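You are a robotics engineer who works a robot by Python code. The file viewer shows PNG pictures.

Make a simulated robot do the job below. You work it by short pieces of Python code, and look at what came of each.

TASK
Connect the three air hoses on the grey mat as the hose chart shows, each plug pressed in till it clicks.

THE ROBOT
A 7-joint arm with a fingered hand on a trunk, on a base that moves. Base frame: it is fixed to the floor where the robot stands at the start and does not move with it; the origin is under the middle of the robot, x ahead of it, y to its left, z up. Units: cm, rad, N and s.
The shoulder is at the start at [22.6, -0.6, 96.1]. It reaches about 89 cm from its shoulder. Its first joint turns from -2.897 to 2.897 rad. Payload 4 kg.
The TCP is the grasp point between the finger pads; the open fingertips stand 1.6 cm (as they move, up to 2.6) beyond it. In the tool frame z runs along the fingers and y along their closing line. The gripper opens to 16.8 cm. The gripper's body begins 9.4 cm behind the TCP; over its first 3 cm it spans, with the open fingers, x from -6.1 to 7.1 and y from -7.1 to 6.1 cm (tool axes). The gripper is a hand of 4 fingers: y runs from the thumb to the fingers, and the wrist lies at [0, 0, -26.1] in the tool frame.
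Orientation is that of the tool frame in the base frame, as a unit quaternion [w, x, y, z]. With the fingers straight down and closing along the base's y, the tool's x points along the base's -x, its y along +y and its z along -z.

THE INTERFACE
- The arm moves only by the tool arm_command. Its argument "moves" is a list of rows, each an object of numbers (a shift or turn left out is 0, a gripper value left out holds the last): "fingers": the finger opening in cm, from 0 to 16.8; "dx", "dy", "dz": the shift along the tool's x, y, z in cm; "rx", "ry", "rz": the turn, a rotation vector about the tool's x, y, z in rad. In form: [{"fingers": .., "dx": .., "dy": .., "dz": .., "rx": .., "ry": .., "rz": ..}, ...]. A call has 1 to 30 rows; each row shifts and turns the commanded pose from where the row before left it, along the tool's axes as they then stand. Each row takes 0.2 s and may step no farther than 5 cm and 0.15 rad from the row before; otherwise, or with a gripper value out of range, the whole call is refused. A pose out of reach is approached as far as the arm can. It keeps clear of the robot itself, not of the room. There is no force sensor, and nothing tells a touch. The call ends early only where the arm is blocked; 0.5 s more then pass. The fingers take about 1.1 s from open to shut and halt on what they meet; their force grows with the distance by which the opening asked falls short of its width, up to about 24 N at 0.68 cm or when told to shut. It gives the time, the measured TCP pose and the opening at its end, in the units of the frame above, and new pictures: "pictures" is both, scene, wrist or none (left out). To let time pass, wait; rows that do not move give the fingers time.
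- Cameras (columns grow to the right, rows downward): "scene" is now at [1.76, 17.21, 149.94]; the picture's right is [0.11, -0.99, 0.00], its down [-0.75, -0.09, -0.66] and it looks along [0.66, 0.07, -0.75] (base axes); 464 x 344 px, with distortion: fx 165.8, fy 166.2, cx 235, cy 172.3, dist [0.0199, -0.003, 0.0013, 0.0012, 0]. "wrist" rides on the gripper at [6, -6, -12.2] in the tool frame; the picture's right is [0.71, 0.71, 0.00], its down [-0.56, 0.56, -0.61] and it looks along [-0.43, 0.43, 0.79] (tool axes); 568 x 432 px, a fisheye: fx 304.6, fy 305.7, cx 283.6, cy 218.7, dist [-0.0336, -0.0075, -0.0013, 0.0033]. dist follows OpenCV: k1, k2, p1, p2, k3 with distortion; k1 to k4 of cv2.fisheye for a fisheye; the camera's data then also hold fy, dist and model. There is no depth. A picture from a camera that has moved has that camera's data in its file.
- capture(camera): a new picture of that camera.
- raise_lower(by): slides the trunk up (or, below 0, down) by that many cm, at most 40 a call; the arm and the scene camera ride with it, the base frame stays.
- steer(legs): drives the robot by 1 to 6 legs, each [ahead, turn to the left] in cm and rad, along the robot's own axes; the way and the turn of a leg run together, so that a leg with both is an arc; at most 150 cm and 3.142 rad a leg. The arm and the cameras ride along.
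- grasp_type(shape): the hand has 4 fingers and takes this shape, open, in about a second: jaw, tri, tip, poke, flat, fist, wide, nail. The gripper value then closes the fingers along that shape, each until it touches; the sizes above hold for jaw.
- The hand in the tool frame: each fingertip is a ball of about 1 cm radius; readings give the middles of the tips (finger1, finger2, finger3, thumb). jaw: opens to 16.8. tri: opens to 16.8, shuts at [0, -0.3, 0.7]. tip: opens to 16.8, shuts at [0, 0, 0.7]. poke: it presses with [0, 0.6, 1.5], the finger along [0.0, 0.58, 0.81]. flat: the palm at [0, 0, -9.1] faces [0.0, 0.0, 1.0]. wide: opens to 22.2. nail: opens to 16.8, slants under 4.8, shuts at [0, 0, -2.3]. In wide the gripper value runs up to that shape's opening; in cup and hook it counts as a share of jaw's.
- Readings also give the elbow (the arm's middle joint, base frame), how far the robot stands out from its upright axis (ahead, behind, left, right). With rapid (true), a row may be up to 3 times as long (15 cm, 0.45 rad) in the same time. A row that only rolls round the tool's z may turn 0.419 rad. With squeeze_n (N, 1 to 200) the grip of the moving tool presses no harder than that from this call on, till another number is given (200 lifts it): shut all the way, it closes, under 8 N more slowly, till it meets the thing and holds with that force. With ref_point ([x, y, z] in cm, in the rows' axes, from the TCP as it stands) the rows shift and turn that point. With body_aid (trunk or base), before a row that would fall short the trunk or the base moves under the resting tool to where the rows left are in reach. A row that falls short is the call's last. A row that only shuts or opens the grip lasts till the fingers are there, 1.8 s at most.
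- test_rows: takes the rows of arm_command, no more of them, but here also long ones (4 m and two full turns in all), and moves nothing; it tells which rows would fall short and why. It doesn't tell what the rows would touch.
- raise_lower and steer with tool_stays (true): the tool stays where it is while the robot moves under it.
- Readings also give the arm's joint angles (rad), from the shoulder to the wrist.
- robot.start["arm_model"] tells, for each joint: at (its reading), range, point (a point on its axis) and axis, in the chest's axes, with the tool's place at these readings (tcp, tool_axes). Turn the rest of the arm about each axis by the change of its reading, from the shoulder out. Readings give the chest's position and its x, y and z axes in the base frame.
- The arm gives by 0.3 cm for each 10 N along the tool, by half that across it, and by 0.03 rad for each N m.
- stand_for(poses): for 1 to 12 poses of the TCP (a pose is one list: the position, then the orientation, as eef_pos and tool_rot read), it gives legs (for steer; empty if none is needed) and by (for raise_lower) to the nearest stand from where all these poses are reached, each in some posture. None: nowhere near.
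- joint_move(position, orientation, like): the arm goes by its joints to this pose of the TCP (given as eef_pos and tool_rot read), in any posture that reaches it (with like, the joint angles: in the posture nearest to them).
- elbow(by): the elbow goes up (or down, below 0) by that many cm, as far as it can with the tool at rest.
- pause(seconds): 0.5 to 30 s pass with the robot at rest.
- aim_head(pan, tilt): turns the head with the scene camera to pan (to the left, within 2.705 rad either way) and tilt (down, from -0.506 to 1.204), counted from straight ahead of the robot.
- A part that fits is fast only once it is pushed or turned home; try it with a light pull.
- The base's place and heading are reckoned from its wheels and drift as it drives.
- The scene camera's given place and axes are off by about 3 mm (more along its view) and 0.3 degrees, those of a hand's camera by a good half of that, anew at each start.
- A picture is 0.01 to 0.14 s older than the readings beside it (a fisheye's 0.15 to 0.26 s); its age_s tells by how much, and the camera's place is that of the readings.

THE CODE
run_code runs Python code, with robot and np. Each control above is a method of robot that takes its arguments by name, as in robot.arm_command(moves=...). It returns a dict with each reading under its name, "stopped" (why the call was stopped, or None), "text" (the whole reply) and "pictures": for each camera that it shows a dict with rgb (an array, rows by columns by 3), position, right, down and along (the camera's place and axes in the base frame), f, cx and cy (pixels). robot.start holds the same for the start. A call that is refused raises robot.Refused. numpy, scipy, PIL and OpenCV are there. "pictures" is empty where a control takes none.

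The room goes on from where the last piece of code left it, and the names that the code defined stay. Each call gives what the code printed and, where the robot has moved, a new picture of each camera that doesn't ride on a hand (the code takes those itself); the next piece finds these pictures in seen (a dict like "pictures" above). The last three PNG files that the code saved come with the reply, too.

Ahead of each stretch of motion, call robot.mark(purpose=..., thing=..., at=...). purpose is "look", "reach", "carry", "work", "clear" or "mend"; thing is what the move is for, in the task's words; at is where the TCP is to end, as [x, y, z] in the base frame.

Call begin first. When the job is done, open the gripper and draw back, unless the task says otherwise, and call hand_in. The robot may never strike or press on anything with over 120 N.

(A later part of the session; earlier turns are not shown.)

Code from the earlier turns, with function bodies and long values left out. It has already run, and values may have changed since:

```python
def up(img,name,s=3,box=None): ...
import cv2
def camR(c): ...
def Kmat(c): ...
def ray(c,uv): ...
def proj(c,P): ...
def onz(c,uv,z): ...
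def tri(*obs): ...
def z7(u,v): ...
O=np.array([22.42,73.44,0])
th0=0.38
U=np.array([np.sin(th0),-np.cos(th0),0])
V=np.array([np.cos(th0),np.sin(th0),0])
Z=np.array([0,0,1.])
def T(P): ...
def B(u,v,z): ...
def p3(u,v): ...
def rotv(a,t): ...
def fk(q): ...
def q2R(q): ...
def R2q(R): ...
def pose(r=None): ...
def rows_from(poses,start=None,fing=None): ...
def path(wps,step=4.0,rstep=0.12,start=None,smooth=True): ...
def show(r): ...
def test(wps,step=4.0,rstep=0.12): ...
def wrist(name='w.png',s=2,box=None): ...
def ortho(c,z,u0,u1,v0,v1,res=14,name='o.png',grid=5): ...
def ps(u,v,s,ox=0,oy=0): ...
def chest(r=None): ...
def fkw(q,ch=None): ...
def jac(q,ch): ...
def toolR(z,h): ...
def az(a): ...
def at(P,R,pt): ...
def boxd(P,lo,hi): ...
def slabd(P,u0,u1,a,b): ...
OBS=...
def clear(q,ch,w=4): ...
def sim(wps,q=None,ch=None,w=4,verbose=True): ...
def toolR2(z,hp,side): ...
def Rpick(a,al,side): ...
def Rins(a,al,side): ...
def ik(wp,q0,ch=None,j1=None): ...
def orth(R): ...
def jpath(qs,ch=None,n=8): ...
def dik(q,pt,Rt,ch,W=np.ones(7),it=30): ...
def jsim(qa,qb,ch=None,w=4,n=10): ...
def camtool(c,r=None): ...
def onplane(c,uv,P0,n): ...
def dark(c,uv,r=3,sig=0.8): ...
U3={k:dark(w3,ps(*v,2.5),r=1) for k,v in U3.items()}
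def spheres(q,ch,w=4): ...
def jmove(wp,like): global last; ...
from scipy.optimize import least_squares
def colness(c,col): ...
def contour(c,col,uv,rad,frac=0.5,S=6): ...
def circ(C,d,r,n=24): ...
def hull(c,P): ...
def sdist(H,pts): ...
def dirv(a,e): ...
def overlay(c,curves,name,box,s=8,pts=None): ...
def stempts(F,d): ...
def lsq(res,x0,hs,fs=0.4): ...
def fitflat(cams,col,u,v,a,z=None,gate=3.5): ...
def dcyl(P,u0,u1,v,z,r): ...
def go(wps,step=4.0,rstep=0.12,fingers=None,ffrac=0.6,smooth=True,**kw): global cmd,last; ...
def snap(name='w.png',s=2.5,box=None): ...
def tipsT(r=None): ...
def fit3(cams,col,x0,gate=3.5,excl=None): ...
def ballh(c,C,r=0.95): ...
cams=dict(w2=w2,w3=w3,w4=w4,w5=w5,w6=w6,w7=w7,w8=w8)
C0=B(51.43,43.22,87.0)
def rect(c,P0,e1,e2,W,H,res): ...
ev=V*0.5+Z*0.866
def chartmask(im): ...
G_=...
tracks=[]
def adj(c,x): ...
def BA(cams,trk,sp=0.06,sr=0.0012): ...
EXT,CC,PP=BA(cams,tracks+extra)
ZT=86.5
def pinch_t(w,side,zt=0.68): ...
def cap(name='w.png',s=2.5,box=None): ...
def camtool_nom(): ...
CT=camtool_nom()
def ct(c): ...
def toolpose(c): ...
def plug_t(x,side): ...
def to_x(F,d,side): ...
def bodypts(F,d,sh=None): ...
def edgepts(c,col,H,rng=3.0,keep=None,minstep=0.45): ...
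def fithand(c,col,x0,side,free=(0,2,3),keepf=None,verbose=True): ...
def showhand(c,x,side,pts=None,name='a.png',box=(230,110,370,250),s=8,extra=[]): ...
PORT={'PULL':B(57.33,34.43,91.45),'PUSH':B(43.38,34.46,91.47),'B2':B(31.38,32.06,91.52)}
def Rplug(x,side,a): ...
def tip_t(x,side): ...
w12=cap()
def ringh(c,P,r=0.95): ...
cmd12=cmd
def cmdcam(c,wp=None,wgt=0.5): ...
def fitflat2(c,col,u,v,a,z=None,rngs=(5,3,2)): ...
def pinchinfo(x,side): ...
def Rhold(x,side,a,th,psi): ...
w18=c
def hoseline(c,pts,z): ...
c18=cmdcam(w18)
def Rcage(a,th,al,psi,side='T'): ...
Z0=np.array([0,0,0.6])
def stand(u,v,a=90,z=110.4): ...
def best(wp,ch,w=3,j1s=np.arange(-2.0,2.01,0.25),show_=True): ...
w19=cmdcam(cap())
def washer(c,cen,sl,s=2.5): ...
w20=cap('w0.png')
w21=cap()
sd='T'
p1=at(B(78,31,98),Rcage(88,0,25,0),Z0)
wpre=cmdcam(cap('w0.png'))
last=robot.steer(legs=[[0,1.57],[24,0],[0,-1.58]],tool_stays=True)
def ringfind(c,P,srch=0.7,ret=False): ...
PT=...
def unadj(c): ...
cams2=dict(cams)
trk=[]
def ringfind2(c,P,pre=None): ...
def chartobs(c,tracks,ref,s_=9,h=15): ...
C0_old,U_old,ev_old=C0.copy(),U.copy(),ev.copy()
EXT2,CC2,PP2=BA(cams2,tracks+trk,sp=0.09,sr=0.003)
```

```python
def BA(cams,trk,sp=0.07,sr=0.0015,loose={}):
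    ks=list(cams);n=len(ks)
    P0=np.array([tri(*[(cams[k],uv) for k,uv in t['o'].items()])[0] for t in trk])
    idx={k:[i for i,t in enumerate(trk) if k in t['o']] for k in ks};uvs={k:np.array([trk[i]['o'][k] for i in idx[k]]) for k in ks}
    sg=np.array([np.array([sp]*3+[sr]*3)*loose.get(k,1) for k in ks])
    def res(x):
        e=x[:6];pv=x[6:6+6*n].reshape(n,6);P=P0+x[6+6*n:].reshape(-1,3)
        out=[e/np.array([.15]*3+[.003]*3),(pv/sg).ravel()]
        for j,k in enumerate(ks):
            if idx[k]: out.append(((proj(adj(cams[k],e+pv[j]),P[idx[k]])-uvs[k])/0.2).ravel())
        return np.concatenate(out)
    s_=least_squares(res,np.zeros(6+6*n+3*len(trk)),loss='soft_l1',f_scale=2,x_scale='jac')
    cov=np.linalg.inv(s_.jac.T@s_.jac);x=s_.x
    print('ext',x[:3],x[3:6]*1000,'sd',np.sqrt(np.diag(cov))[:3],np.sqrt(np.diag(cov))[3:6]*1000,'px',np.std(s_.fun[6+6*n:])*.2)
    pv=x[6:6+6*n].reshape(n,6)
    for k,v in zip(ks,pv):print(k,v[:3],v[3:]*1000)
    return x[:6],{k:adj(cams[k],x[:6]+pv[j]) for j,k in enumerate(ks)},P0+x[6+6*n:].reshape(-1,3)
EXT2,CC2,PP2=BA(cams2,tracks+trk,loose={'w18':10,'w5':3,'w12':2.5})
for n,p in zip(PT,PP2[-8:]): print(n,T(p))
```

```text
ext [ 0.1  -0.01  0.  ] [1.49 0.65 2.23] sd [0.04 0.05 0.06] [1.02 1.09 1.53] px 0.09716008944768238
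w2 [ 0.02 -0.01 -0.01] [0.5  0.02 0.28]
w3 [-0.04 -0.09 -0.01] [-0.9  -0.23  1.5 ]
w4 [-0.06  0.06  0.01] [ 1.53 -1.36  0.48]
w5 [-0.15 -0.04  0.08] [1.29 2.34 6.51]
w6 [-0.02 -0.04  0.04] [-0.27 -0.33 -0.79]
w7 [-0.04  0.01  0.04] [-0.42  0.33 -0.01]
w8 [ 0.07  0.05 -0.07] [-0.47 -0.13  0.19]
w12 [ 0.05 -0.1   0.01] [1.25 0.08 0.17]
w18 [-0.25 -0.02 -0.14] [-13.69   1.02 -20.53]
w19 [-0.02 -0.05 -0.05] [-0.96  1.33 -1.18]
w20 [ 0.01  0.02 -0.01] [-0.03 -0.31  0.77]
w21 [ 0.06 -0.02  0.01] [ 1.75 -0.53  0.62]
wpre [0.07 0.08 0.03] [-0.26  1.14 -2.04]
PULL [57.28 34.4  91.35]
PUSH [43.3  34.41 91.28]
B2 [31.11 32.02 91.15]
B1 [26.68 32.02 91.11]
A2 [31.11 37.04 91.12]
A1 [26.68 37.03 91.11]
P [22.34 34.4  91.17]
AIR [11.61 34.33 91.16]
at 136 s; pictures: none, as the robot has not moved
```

```python
CT=adj(adj(CT,-EXT),EXT2);EXT=EXT2
MAPC=[T(p) for p in PP2[:len(tracks)]]
PT={n:T(p) for n,p in zip(PT,PP2[-8:])}
C0T=T(C0)
def setframe(du,dv,dth,piv):
    "the table point piv really lies (du,dv) further on, and the table is turned by dth"
    global O,U,V,th0,C0,ev,PORT
    Pn=B(piv[0]+du,piv[1]+dv,0);th0+=dth
    U=np.array([np.sin(th0),-np.cos(th0),0]);V=np.array([np.cos(th0),np.sin(th0),0]);O=Pn-piv[0]*U-piv[1]*V
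    C0=B(*C0T);ev=V*0.5+Z*0.866;PORT={n:B(*p) for n,p in PT.items()}
def landmarks(c,srch=0.7,thr=0.8,s_=9,skip=()):
    Ps=[];uv=[];nm=[]
    for n,p in PT.items():
        if n in skip: continue
        f=ringfind(c,B(*p),srch)
        if f and f[1]>thr: Ps.append(p);uv.append(f[0]);nm.append(n)
    for n,q in chartobs(c,tracks,None,s_).items(): Ps.append(MAPC[n]);uv.append(q);nm.append(n)
    return np.array(Ps),np.array(uv),nm
def relocate(c,Ps,uv):
    piv=Ps.mean(0)
    def res(x):
        cs,sn=np.cos(x[2]),np.sin(x[2]);D=Ps-piv;Q=np.c_[piv[0]+x[0]+cs*D[:,0]-sn*D[:,1],piv[1]+x[1]+sn*D[:,0]+cs*D[:,1],Ps[:,2]]
        return (proj(c,np.array([B(*q) for q in Q]))-uv).ravel()
    s_=least_squares(res,np.zeros(3),loss='soft_l1');print('shift',s_.x[:2],'turn %.4f'%s_.x[2],'res',np.std(s_.fun),len(Ps));setframe(*s_.x,piv)
def fresh(name='w.png',wgt=0.5):
    global last
    last=robot.pause(seconds=0.5);return cmdcam(adj(wrist(name,2.5),EXT),wgt=wgt)
setframe(0,0,0,(0,0))
w24=fresh(wgt=0);cmd=pose()
obs=[(PT['PULL'],ps(153,411,2.5)),((51.43,43.22,87.05),ps(131,231,2.5)),((79.28,36.95,87.3),ps(775,290,2.5))]
relocate(w24,np.array([o[0] for o in obs]),np.array([o[1] for o in obs]))
Ps,uv,nm=landmarks(w24,s_=8);print(nm);relocate(w24,Ps,uv)
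print(T(pose()[0]),T(last['chest position']),th0)
```

```text
shift [-0.85 -0.03] turn 0.0092 res 1.0628468952349333 3
['PULL', 0, 6, 9, 10, 16, 17, 28, 29]
shift [-0.06 -0.01] turn -0.0017 res 0.12474973942459693 9
[76.96 31.44 98.54] [ 38.91 -28.43 110.39] 0.38753657447060996
at 136 s; pictures: scene, w.png
```

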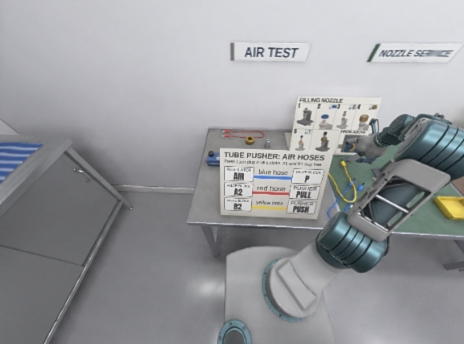

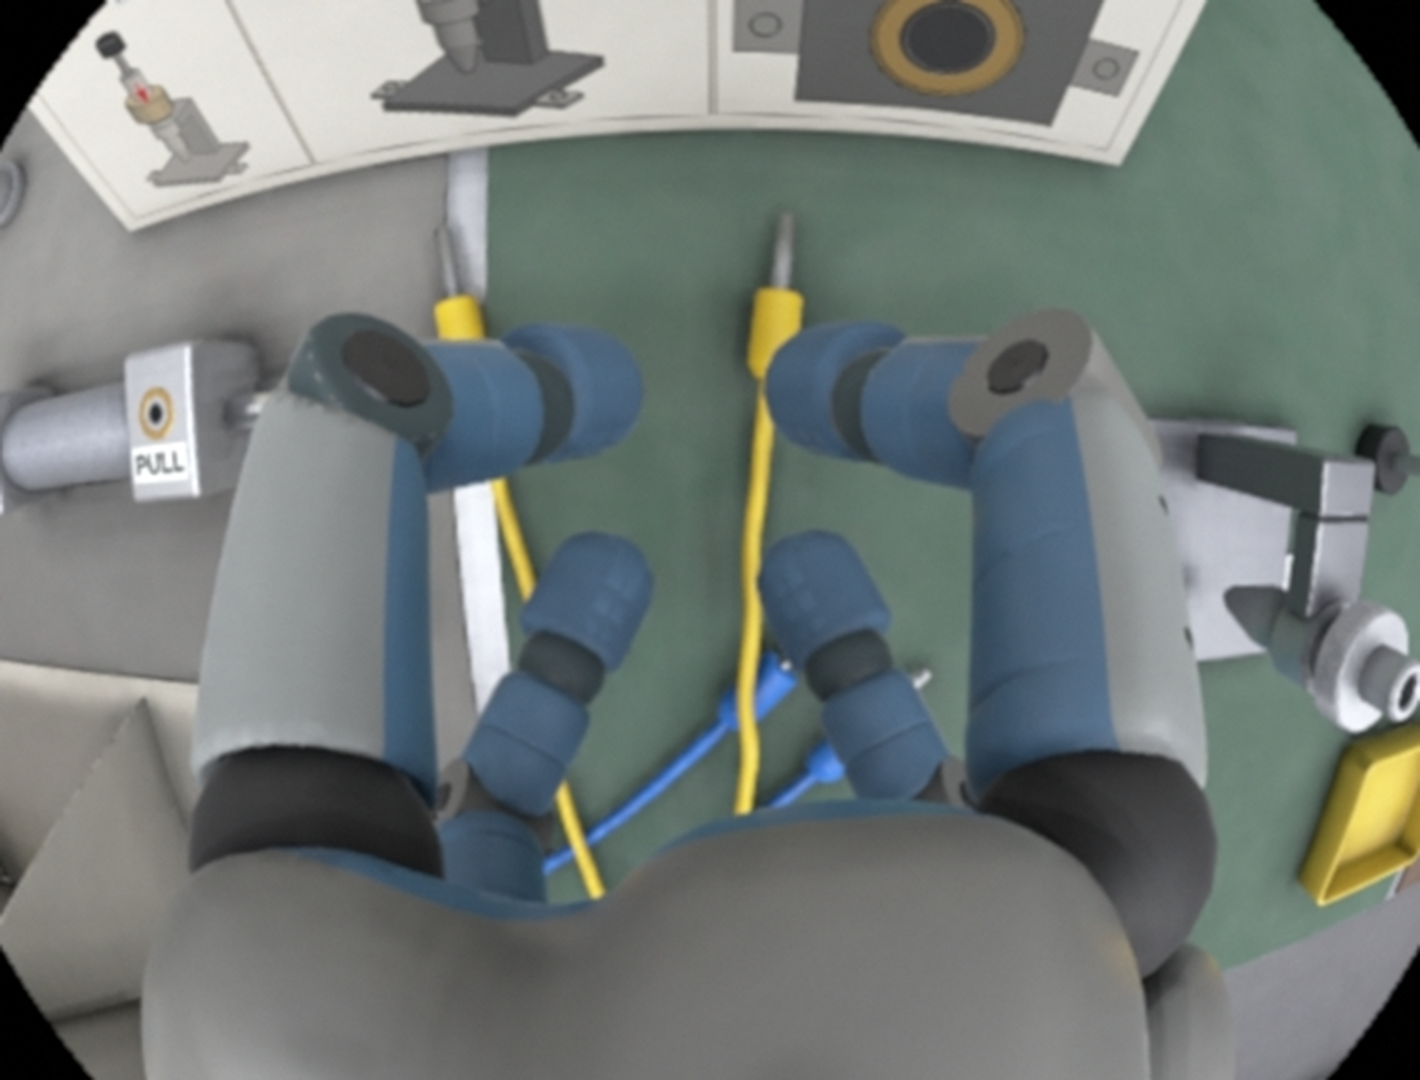

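```python
xA=fitflat2(w24,'y',79.28,36.95,84.3,rngs=(3,2))
print([T(onz(CC2['w18'],ps(*a,6),89)) for a in [(395,765),(485,735),(538,985),(455,1025)]])
Fp=B(xA[0],xA[1],87.3);dp=az(84.3);G=Fp-1.45*dp
Rp=Rcage(84.3,0,55,0)
wps=[at(G+4.5*Z-1.2*dp,Rp,pinch_t(3.9,sd)),at(G+0.15*Z,Rp,pinch_t(3.9,sd))]
Rd=Rcage(100,-3,53,0);D=B(63.7,33.9,91.4)
q=sim(wps+[at(G+5*Z,Rp,pinch_t(2.2,sd)),at(D+1.5*Z,Rd,pinch_t(2.2,sd)),at(D-0.8*Z,Rd,pinch_t(3.2,sd))],w=3.2);print(clear(q,chest(),3.2)[:4])
```

```text
flat fit [79.53 36.92 82.43] res 0.08 77
[array([64.84, 32.25, 89.  ]), array([63.61, 32.28, 89.  ]), array([63.59, 35.7 , 89.  ]), array([64.84, 35.8 , 89.  ])]
[79.33 34.88 93.84] q [ 1.12 -0.26  0.63  1.92 -0.58 -0.19  1.77] err 0.02 marg 0.65 [(4.7, 'table', 'dist'), (9.6, 'washer', 'prox'), (9.8, 'pusher', 'prox')] sh [ 53.32 -14.59]
[79.45 36.07 89.49] q [ 1.1  -0.26  0.78  1.85 -0.58 -0.27  1.74] err 0.01 marg 0.66 [(0.3, 'table', 'dist'), (7.1, 'chart2', 'dist'), (8.4, 'washer', 'prox')] sh [ 53.19 -14.34]
[79.41 35.73 93.85] q [ 1.1  -0.26  0.64  1.89 -0.57 -0.18  1.79] err 0.01 marg 0.68 [(1.1, 'table', 'dist'), (7.4, 'chart2', 'dist'), (8.5, 'washer', 'prox')] sh [ 53.21 -14.37]
[63.66 34.12 94.45] q [ 1.1  -0.42  0.49  2.21 -0.68 -0.28  1.61] err 0.01 marg 0.35 [(1.1, 'pusher', 'dist'), (3.9, 'chart1', 'J6'), (4.7, 'table', 'dist')] sh [ 53.17 -14.32]
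[63.63 34.32 92.45] q [ 1.1  -0.43  0.56  2.2  -0.69 -0.33  1.57] err 0.02 marg 0.36 [(0.1, 'pusher', 'dist'), (3.0, 'washer', 'prox'), (3.2, 'table', 'dist')] sh [ 53.17 -14.31]
[(0.1, 'pusher', 'dist'), (3.0, 'washer', 'prox'), (3.2, 'table', 'dist'), (3.3, 'chart1', 'J6')]
at 136 s; pictures: none, as the robot has not moved
```

```python
OBS['pusher']=lambda P:np.minimum(boxd(P,(41.2,30.7,ZT),(59.35,37.1,91.4)),np.minimum(dcyl(P,62.8,64.1,34.0,89,1.72),dcyl(P,59,63,34,89,.55)))
Fp=B(79.42,36.92,87.3);dp=az(83.5);G=Fp-1.45*dp;Rp=Rcage(83.5,0,55,0)
go([at(G+3.2*Z-0.6*dp,Rp,pinch_t(3.9,sd))],step=3,rstep=0.12)
w25=fresh()
xA=fitflat2(w25,'y',79.42,36.92,83.5,rngs=(4,2))
Ps,uv,nm=landmarks(w25);print(nm,(proj(w25,[B(*p) for p in Ps])-uv).mean(0))
Fp=B(xA[0],xA[1],87.3);dp=az(xA[2])
overlay(w25,[hull(w25,bodypts(Fp,dp)),hull(w25,stempts(Fp,dp))],'a.png',(220,110,350,260),7);
```

```text
t 137.9 stopped None tcp [84.34 13.94 92.62] T [79.12 35.34 92.62] w 4.26 q [1.091, -0.246, 0.661, 1.915, -0.565, -0.227, 1.77] elbowT [ 66.67  -1.19 128.92] trunk [-58.8, 0.2]
  errT [-0.14 -0.14  0.08] [-3.  2.  0.] tips [[3.0, -0.07, 0.64], [0.02, 3.03, 0.63], [-3.05, 0.01, 0.54], [-0.04, -2.94, 0.56]]
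flat fit [79.53 36.83 82.05] res 0.14 124
[0, 5, 9, 10, 13, 15, 16, 28, 29, 31] [-0.35 -0.9 ]
at 138 s; pictures: scene, w.png, a.png
```

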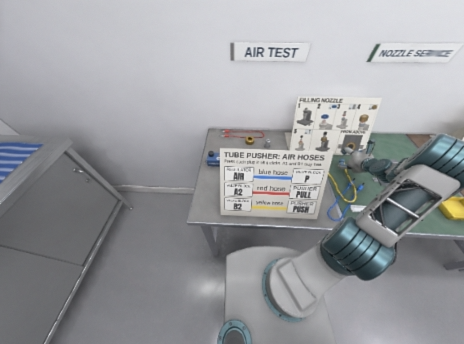

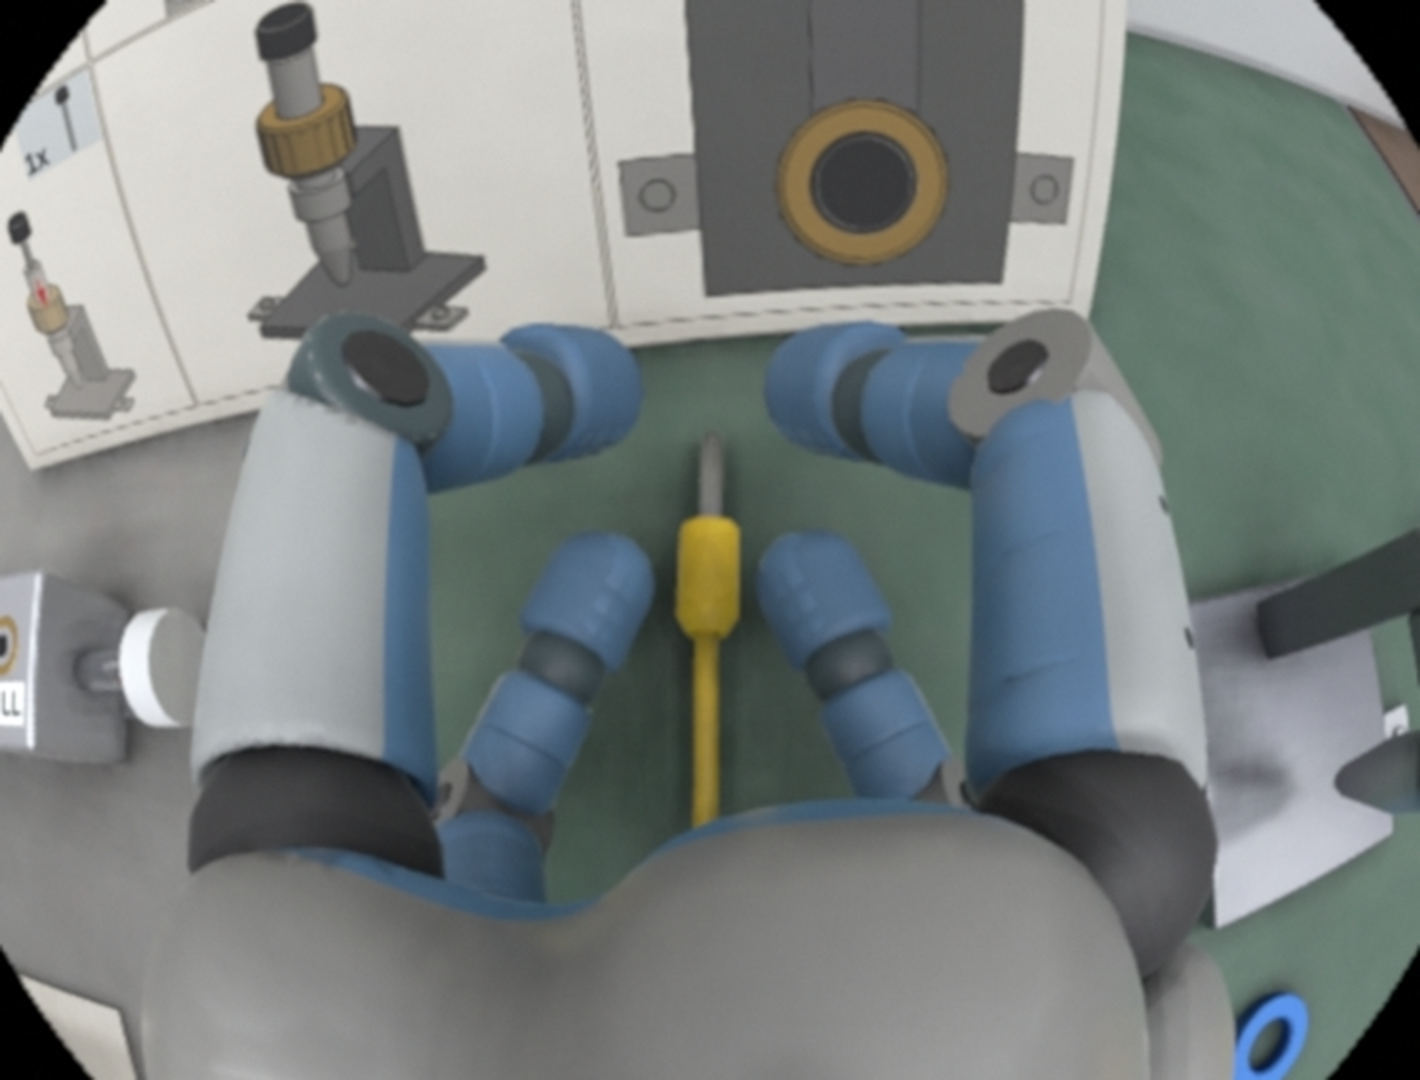

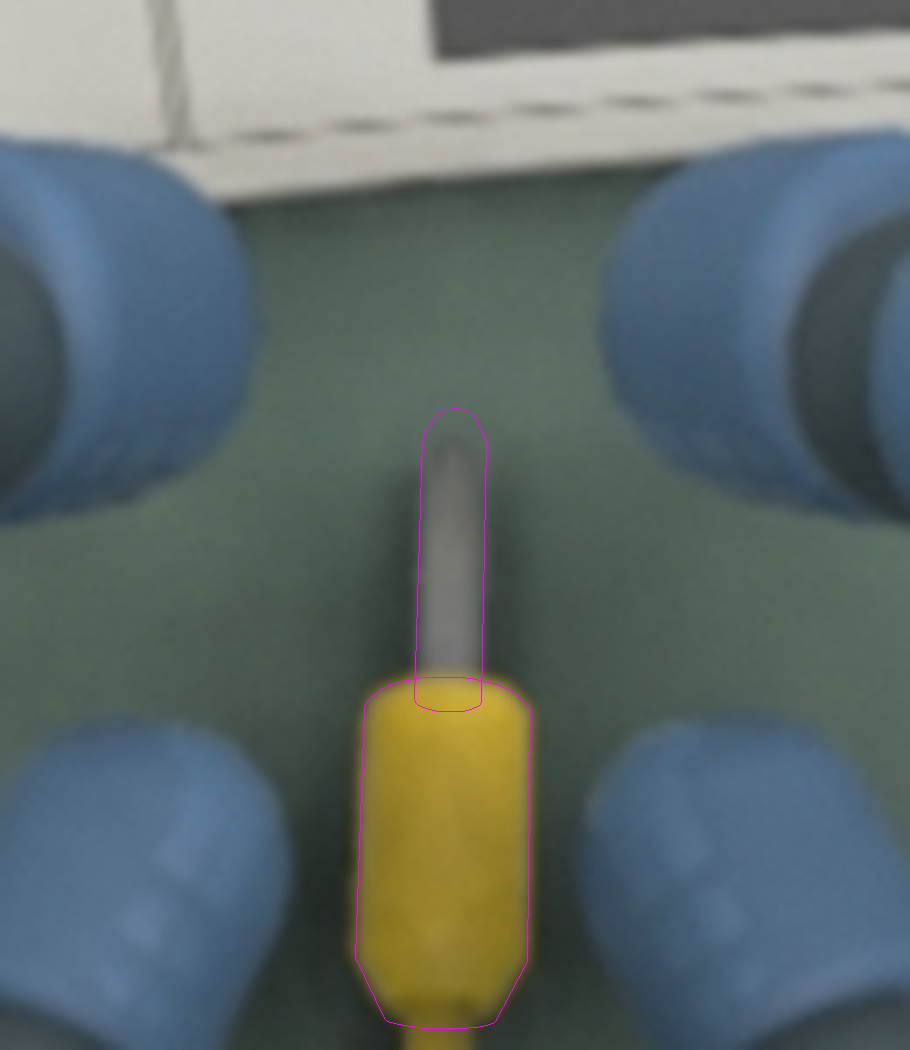

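```python
def fit3b(cs,col,x0,tips=None,rngs=(3,2),zprior=None):
    x=np.array(x0,float)
    for g in rngs:
        ob=[(c,edgepts(c,col,hull(c,bodypts(B(*x[:3]),dirv(x[3],x[4]))),g)) for c in cs]
        def res(x):
            F=B(*x[:3]);d=dirv(x[3],x[4]);o=[sdist(hull(c,bodypts(F,d)),p) for c,p in ob]
            if tips: o+=[3*(proj(c,F+SL*d)-uv) for c,uv in tips]
            if zprior: o.append([(x[2]-zprior[0])/zprior[1]])
            return np.concatenate(o)
        s_=lsq(res,x,[.01,.01,.01,.2,.2]);x=s_.x
    print('fit',x,'res %.2f'%np.median(abs(s_.fun)));return x
SL=2.95
x=fit3b([w24,w25],'y',[79.5,36.85,87.3,82,-5],tips=[(w25,np.array(ps(455,445,7,220,110))),(w24,np.array(ps(787,213,2.5)))])
x=fit3b([w25],'y',[79.5,36.85,87.3,82,-5],tips=[(w25,np.array(ps(455,445,7,220,110)))],zprior=(87.3,0.01))
for c,uv in ((CC2['w4'],ps(542,128,2.5)),):
    pass
```

```text
fit [79.55 36.91 86.92 81.97 -5.74] res 0.14
fit [79.55 36.93 87.3  81.94  9.69] res 0.18
at 138 s; pictures: none, as the robot has not moved
```

```python
Fp=B(79.55,36.88,87.3);dp=az(82.3);G=Fp-1.6*dp;Rp=Rcage(82.5,0,55,0)
def pinchdown(G,Rp,side,sq=7,w0=3.9):
    global last,cmd
    go([at(G+0.14*Z,Rp,pinch_t(w0,side))],step=1.5,fingers=w0 if abs(last['gripper_width']-w0)>0.5 else None)
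    tg=at(G-0.12*Z,Rp,pinch_t(2.3,side,0.56))
    last=robot.arm_command(moves=[{'fingers':2.9}]+rows_from([tg],start=cmd)+[{'fingers':1.0}],squeeze_n=sq);cmd=tg;show(last);print(last['fingertips']);print(tipsT(),T(tg[0]))
pinchdown(G,Rp,sd)
w26=fresh()
x0=to_x(Rp.T@(Fp-cmd[0]),Rp.T@dp,sd);print(x0)
showhand(w26,x0,sd,None,'a.png',box=(220,110,350,260),s=7);
```

```text
t 139.6 stopped None tcp [85.02 13.94 89.58] T [79.38 35.97 89.58] w 4.26 q [1.072, -0.236, 0.757, 1.885, -0.557, -0.293, 1.752] elbowT [ 67.56   0.41 127.2 ] trunk [-58.8, 0.2]
  errT [-0.04  0.08  0.1 ] [ 1.  1. -0.] tips [[3.0, -0.07, 0.64], [0.02, 3.03, 0.63], [-3.05, 0.01, 0.54], [-0.04, -2.94, 0.56]]
t 146.0 stopped None tcp [84.67 13.77 88.98] T [79.4  35.58 88.98] w 1.9 q [1.075, -0.236, 0.775, 1.888, -0.564, -0.312, 1.737] elbowT [ 68.06   0.43 126.61] trunk [-58.8, 0.2]
[[0.98, -0.01, 0.28], [-0.01, 2.09, 0.71], [-1.98, 0.01, 0.75], [-0.02, -1.33, 0.39]]
[[80.16 36.12 89.39]
 [80.82 35.12 87.35]
 [77.99 35.57 87.4 ]
 [78.57 36.55 89.52]] [79.38 35.66 88.69]
[-0.43  0.01  1.8  55.    0.2 ]
at 147 s; pictures: scene, w.png, a.png
```

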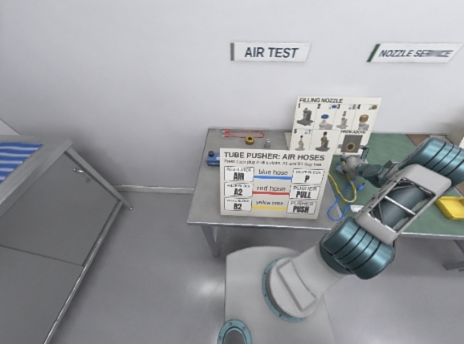

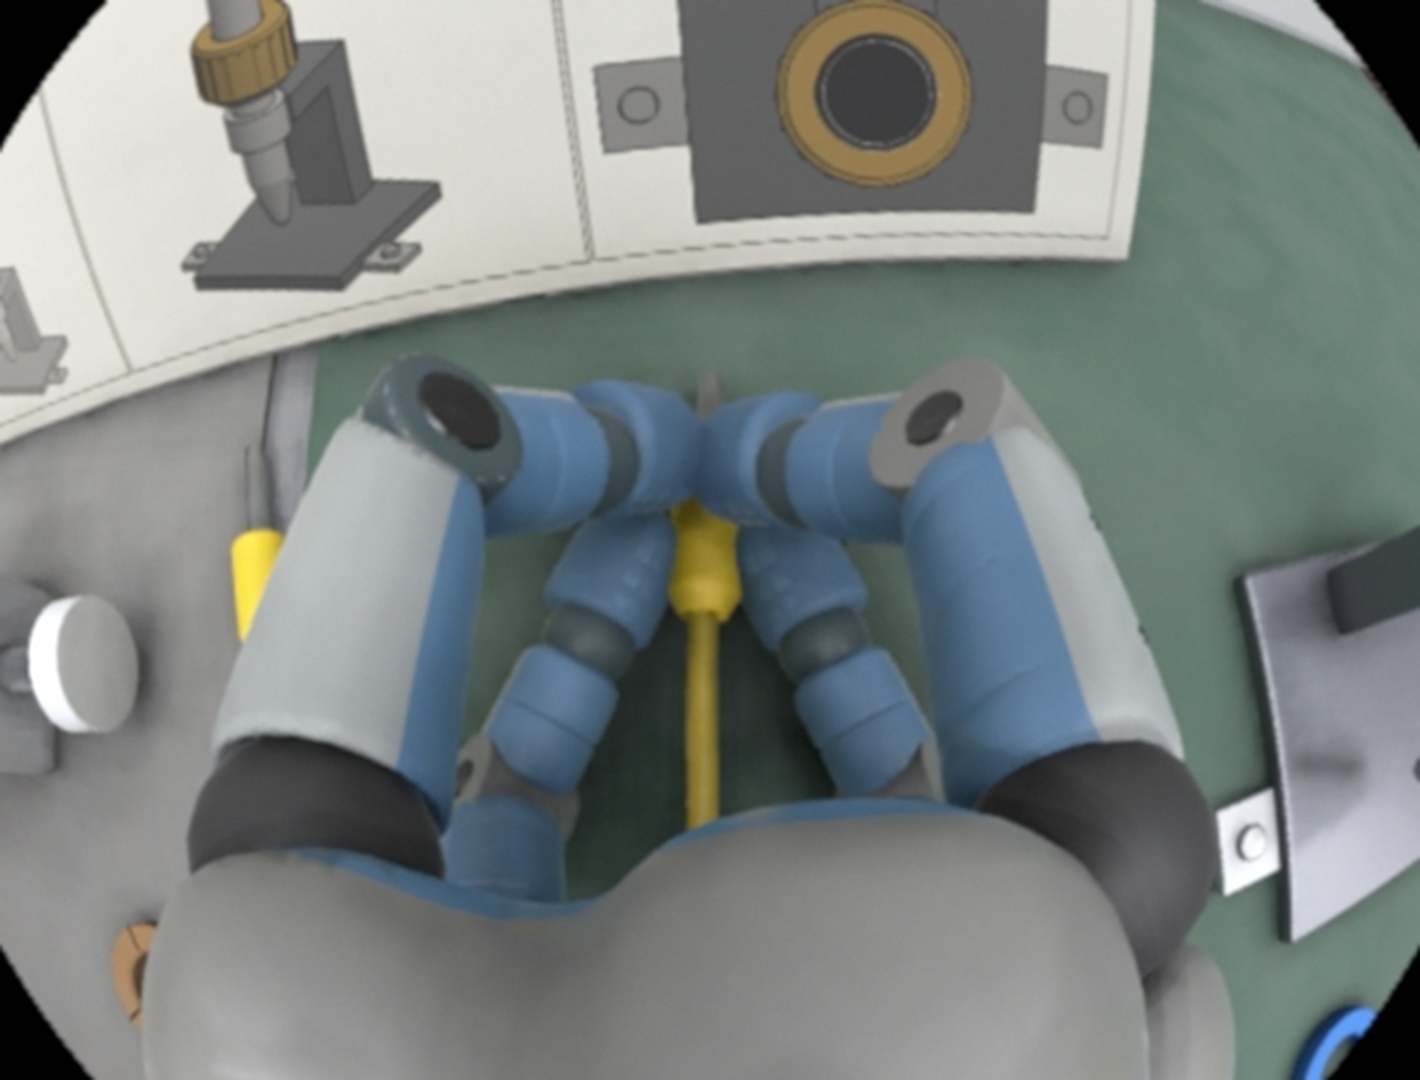

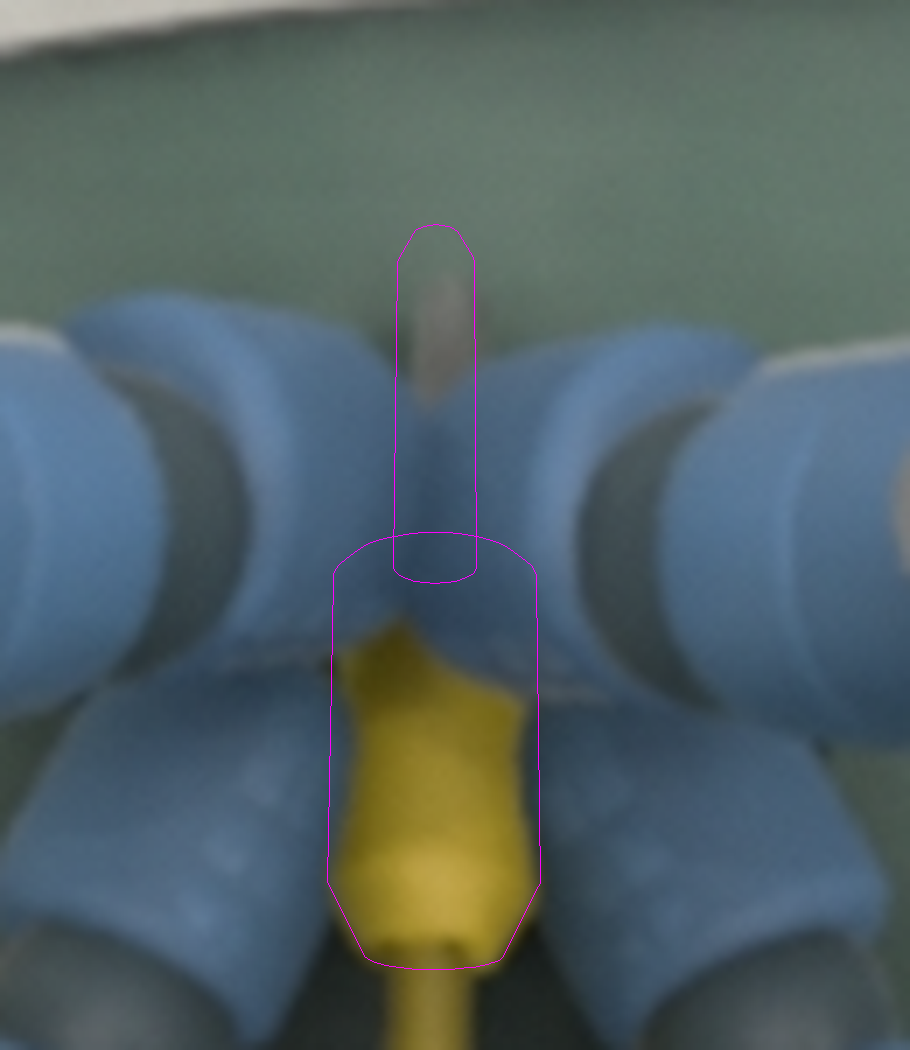

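```python
import inspect
c=cap('w.png',2.0)
r=robot.capture(camera='scene')
from PIL import Image
im=r['pictures']['scene']['rgb'];Image.fromarray(im).resize((464*3,344*3),Image.LANCZOS).save('s.png')
print(last['fingertips'],last['gripper_width'])
print(tipsT())
```

```text
[[0.98, -0.01, 0.28], [-0.01, 2.09, 0.71], [-1.98, 0.01, 0.75], [-0.02, -1.33, 0.39]] 1.9
[[80.16 36.12 89.39]
 [80.82 35.12 87.35]
 [77.99 35.57 87.4 ]
 [78.57 36.55 89.52]]
at 149 s; pictures: w.png, s.png
```

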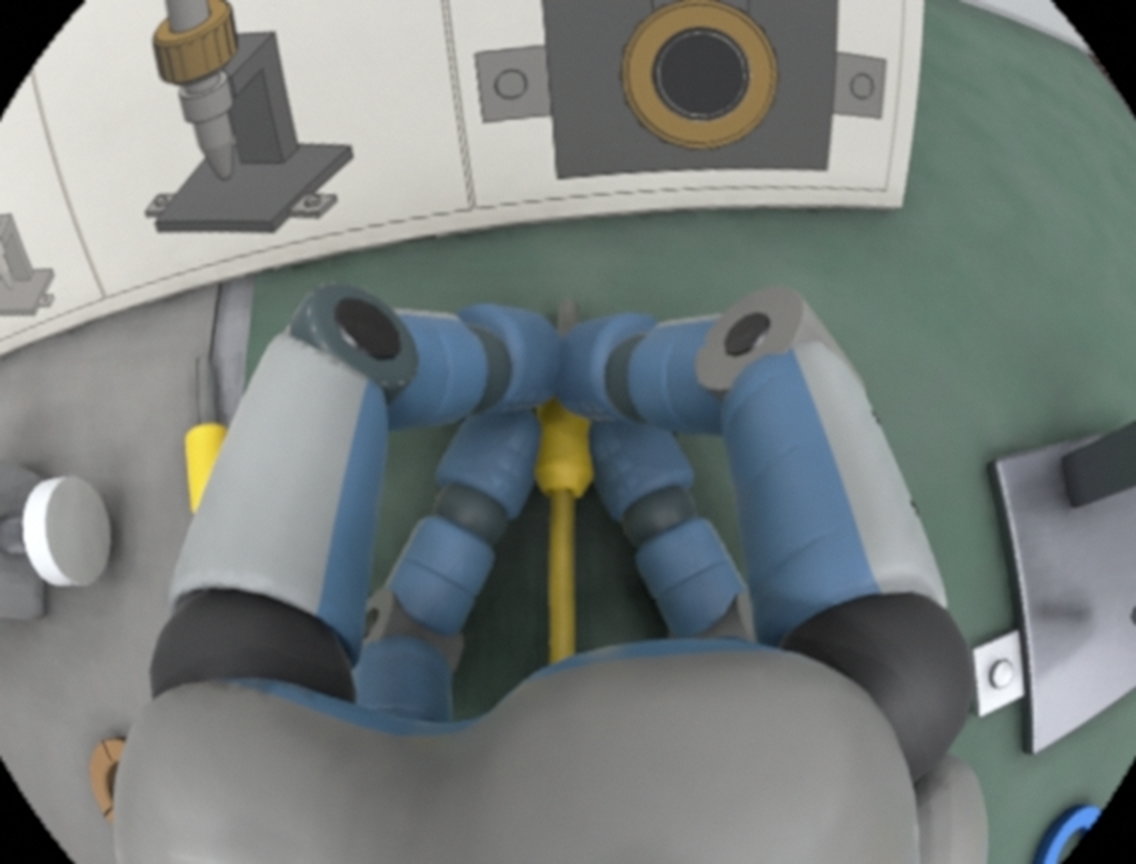

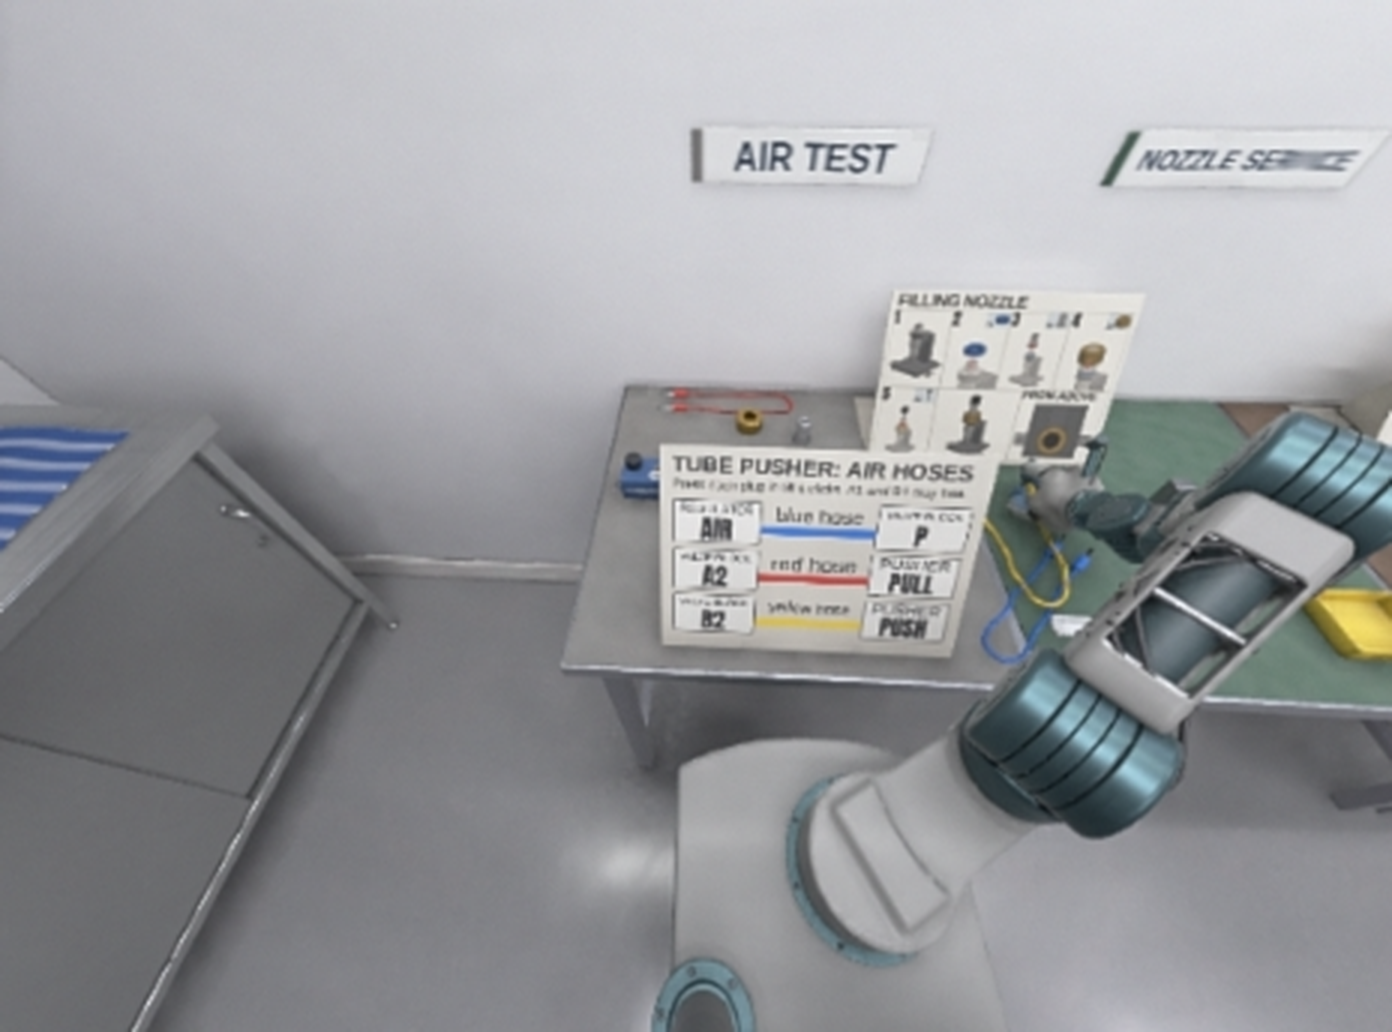

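```python
cc=cmdcam(c,wgt=0.0)
def disc(u0=62.83,u1=64.07,v=34.0,z=88.98,r=1.72): return np.r_[circ(B(u0,v,z),U,r,48),circ(B(u1,v,z),U,r,48)]
D=disc()
overlay(cc,[proj(cc,D[:48]),proj(cc,D[48:])],'a.png',(0,200,120,320),8)
p,R=pose();tp=np.array(last['fingertips']);PIN=(tp[1]+tp[2])/2;print(PIN,T(p+R@PIN))
Rd=Rcage(100,0,55,0)
P0=T(cmd[0]+cmd[1]@PIN)
wps=[at(B(P0[0]-1.0,P0[1]-1.0,91.0),Rcage(84,0,55,0),PIN),at(B(72,33.6,93.0),Rcage(92,0,55,0),PIN),at(B(63.45,34.4,92.9),Rd,PIN)]
sim(wps+[at(B(63.45,34.5,90.5),Rd,PIN)],w=2)
print(test(wps))
```

```text
[-0.99  1.05  0.73] [79.41 35.35 87.38]
[78.38 34.66 92.6 ] q [ 1.09 -0.25  0.64  1.96 -0.58 -0.24  1.75] err 0.00 marg 0.61 [(1.9, 'table', 'dist'), (8.2, 'washer', 'prox'), (8.5, 'chart2', 'dist')] sh [ 53.12 -14.27]
[71.95 33.83 94.6 ] q [ 1.11 -0.31  0.53  2.09 -0.64 -0.21  1.67] err 0.01 marg 0.47 [(4.0, 'table', 'dist'), (5.5, 'pusher', 'dist'), (5.9, 'washer', 'prox')] sh [ 53.25 -14.51]
[63.37 34.62 94.5 ] q [ 1.06 -0.39  0.48  2.2  -0.66 -0.26  1.63] err 0.01 marg 0.36 [(1.6, 'pusher', 'dist'), (3.3, 'chart1', 'J6'), (5.3, 'washer', 'prox')] sh [ 52.81 -13.75]
[63.37 34.72 92.1 ] q [ 1.06 -0.39  0.56  2.19 -0.67 -0.31  1.58] err 0.00 marg 0.37 [(0.3, 'pusher', 'dist'), (2.8, 'chart1', 'J6'), (3.0, 'washer', 'prox')] sh [ 52.83 -13.79]
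6 every row is in reach
fingertips at the last pose, as now bent (base frame): [[78.7, 28.1, 94.6], [78.3, 27.0, 92.6], [76.8, 29.4, 92.6], [78.0, 29.6, 94.7]]
None
at 152 s; pictures: scene, a.png
```

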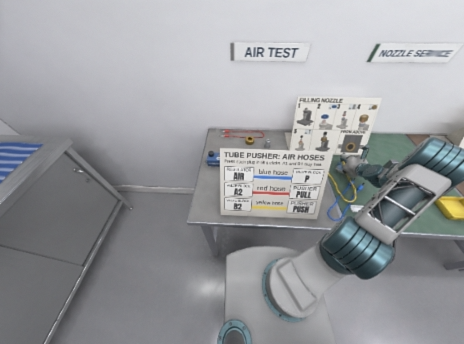

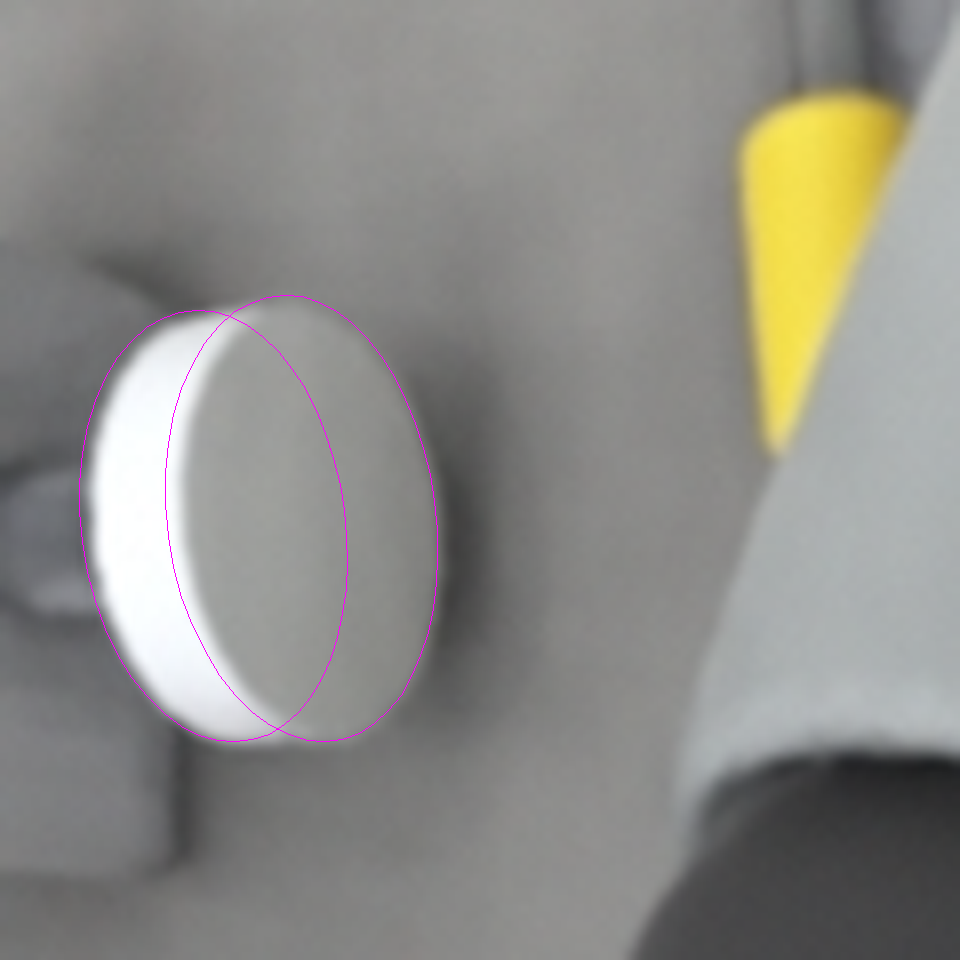

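```python
wps=[at(B(P0[0]-1.0,P0[1]-1.0,90.6),Rcage(84,0,55,0),PIN),at(B(71,33.6,92.5),Rcage(92,0,55,0),PIN),at(B(63.5,34.3,92.5),Rd,PIN)]
robot.mark(purpose='carry',thing='yellow hose, first plug',at=[float(x) for x in wps[-1][0]])
go(wps,step=3.0,rstep=0.08)
c27=fresh('w.png')
print(last['fingertips'],tipsT())
```

```text
t 153.8 stopped None tcp [77.61 28.25 94.19] T [63.33 34.52 94.19] w 1.89 q [1.033, -0.346, 0.485, 2.217, -0.672, -0.265, 1.595] elbowT [ 61.93  -1.17 131.99] trunk [-58.8, 0.2]
  errT [-0.09 -0.    0.09] [-2. -3. -0.] tips [[0.98, -0.01, 0.28], [-0.01, 2.09, 0.71], [-1.98, 0.01, 0.75], [-0.02, -1.33, 0.39]]
[[0.98, -0.01, 0.28], [-0.01, 2.09, 0.71], [-1.98, 0.01, 0.75], [-0.02, -1.33, 0.39]] [[63.92 35.26 94.62]
 [64.86 34.51 92.58]
 [62.02 34.09 92.61]
 [62.27 35.19 94.73]]
at 155 s; pictures: scene, w.png
```

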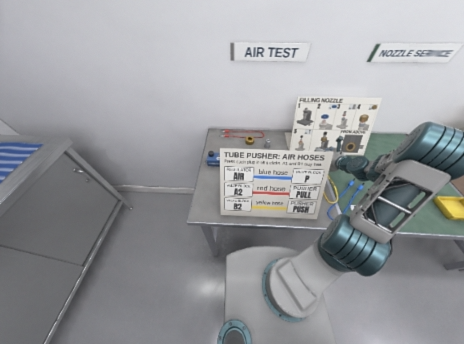

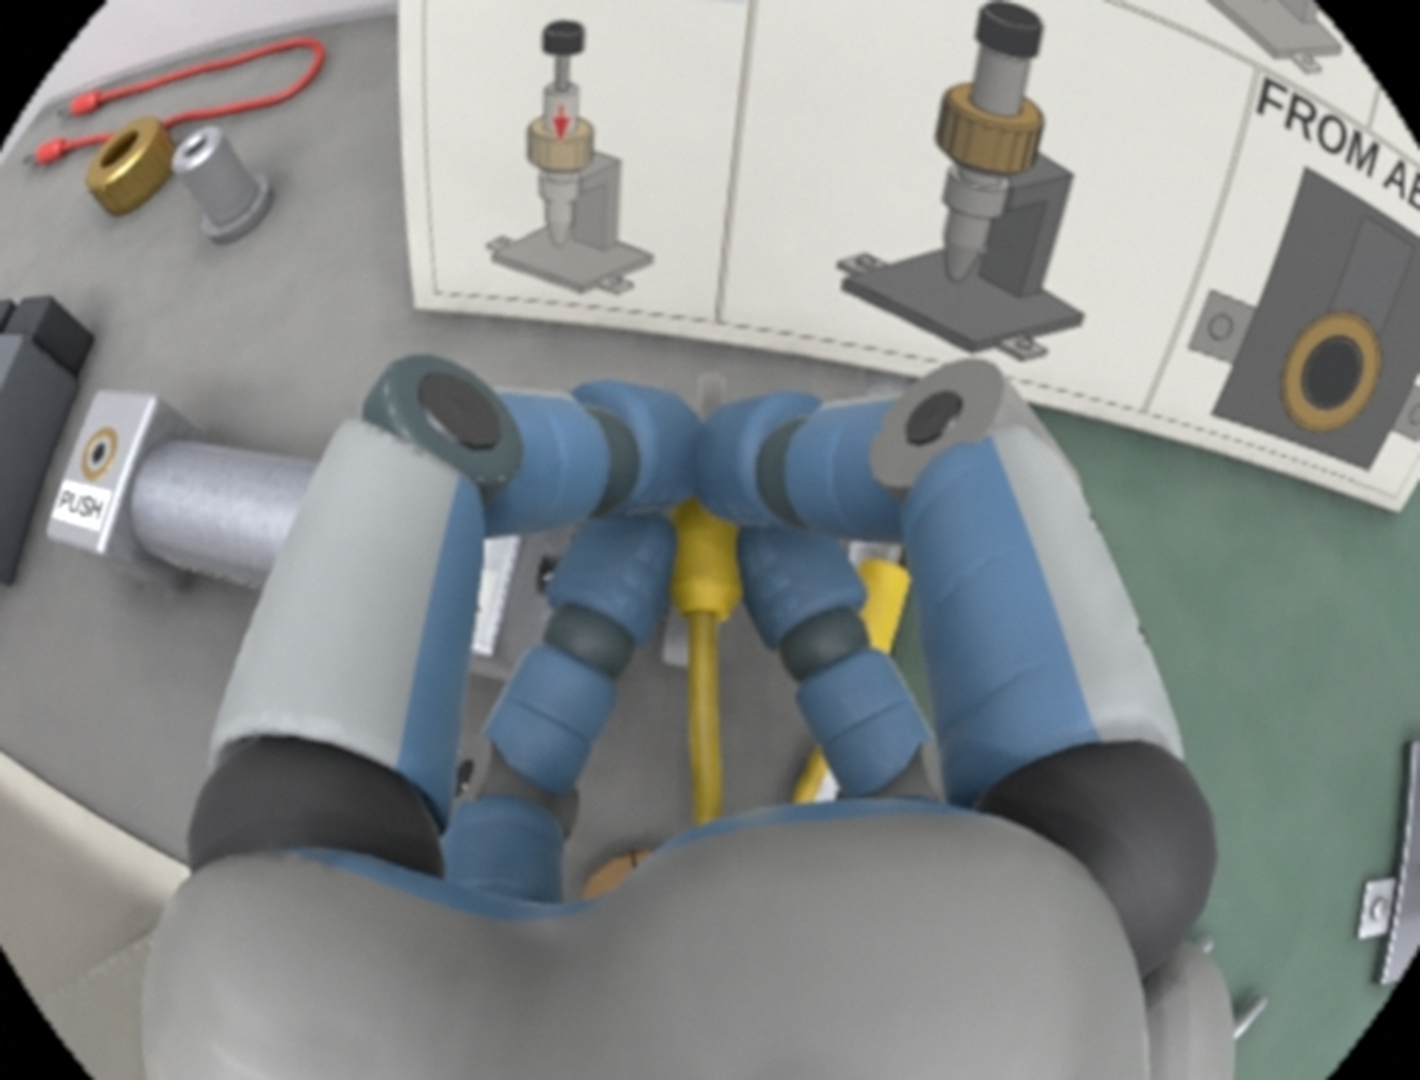

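```python
D=disc(62.75,63.99,33.95)
x0=np.array([-0.43,0.01,1.8,55,0.2])
F,d=plug_t(x0,'T');cT=ct(c27)
overlay(c27,[proj(c27,D[:48]),proj(c27,D[48:]),hull(cT,bodypts(F,d)),hull(cT,stempts(F,d))],'a.png',(230,140,340,290),8)
up(c27['rgb'],'b.png',8,(230,140,340,290))
for n in ['PUSH']:
    f=ringfind(c27,B(*PT[n]),0.7);print(f, proj(c27,[B(*PT[n])]))
```

```text
(array([ 39.26, 180.88]), 0.9606086015701294, array([-0.12, -0.01])) [[ 40.06 180.87]]
at 155 s; pictures: a.png, b.png
```

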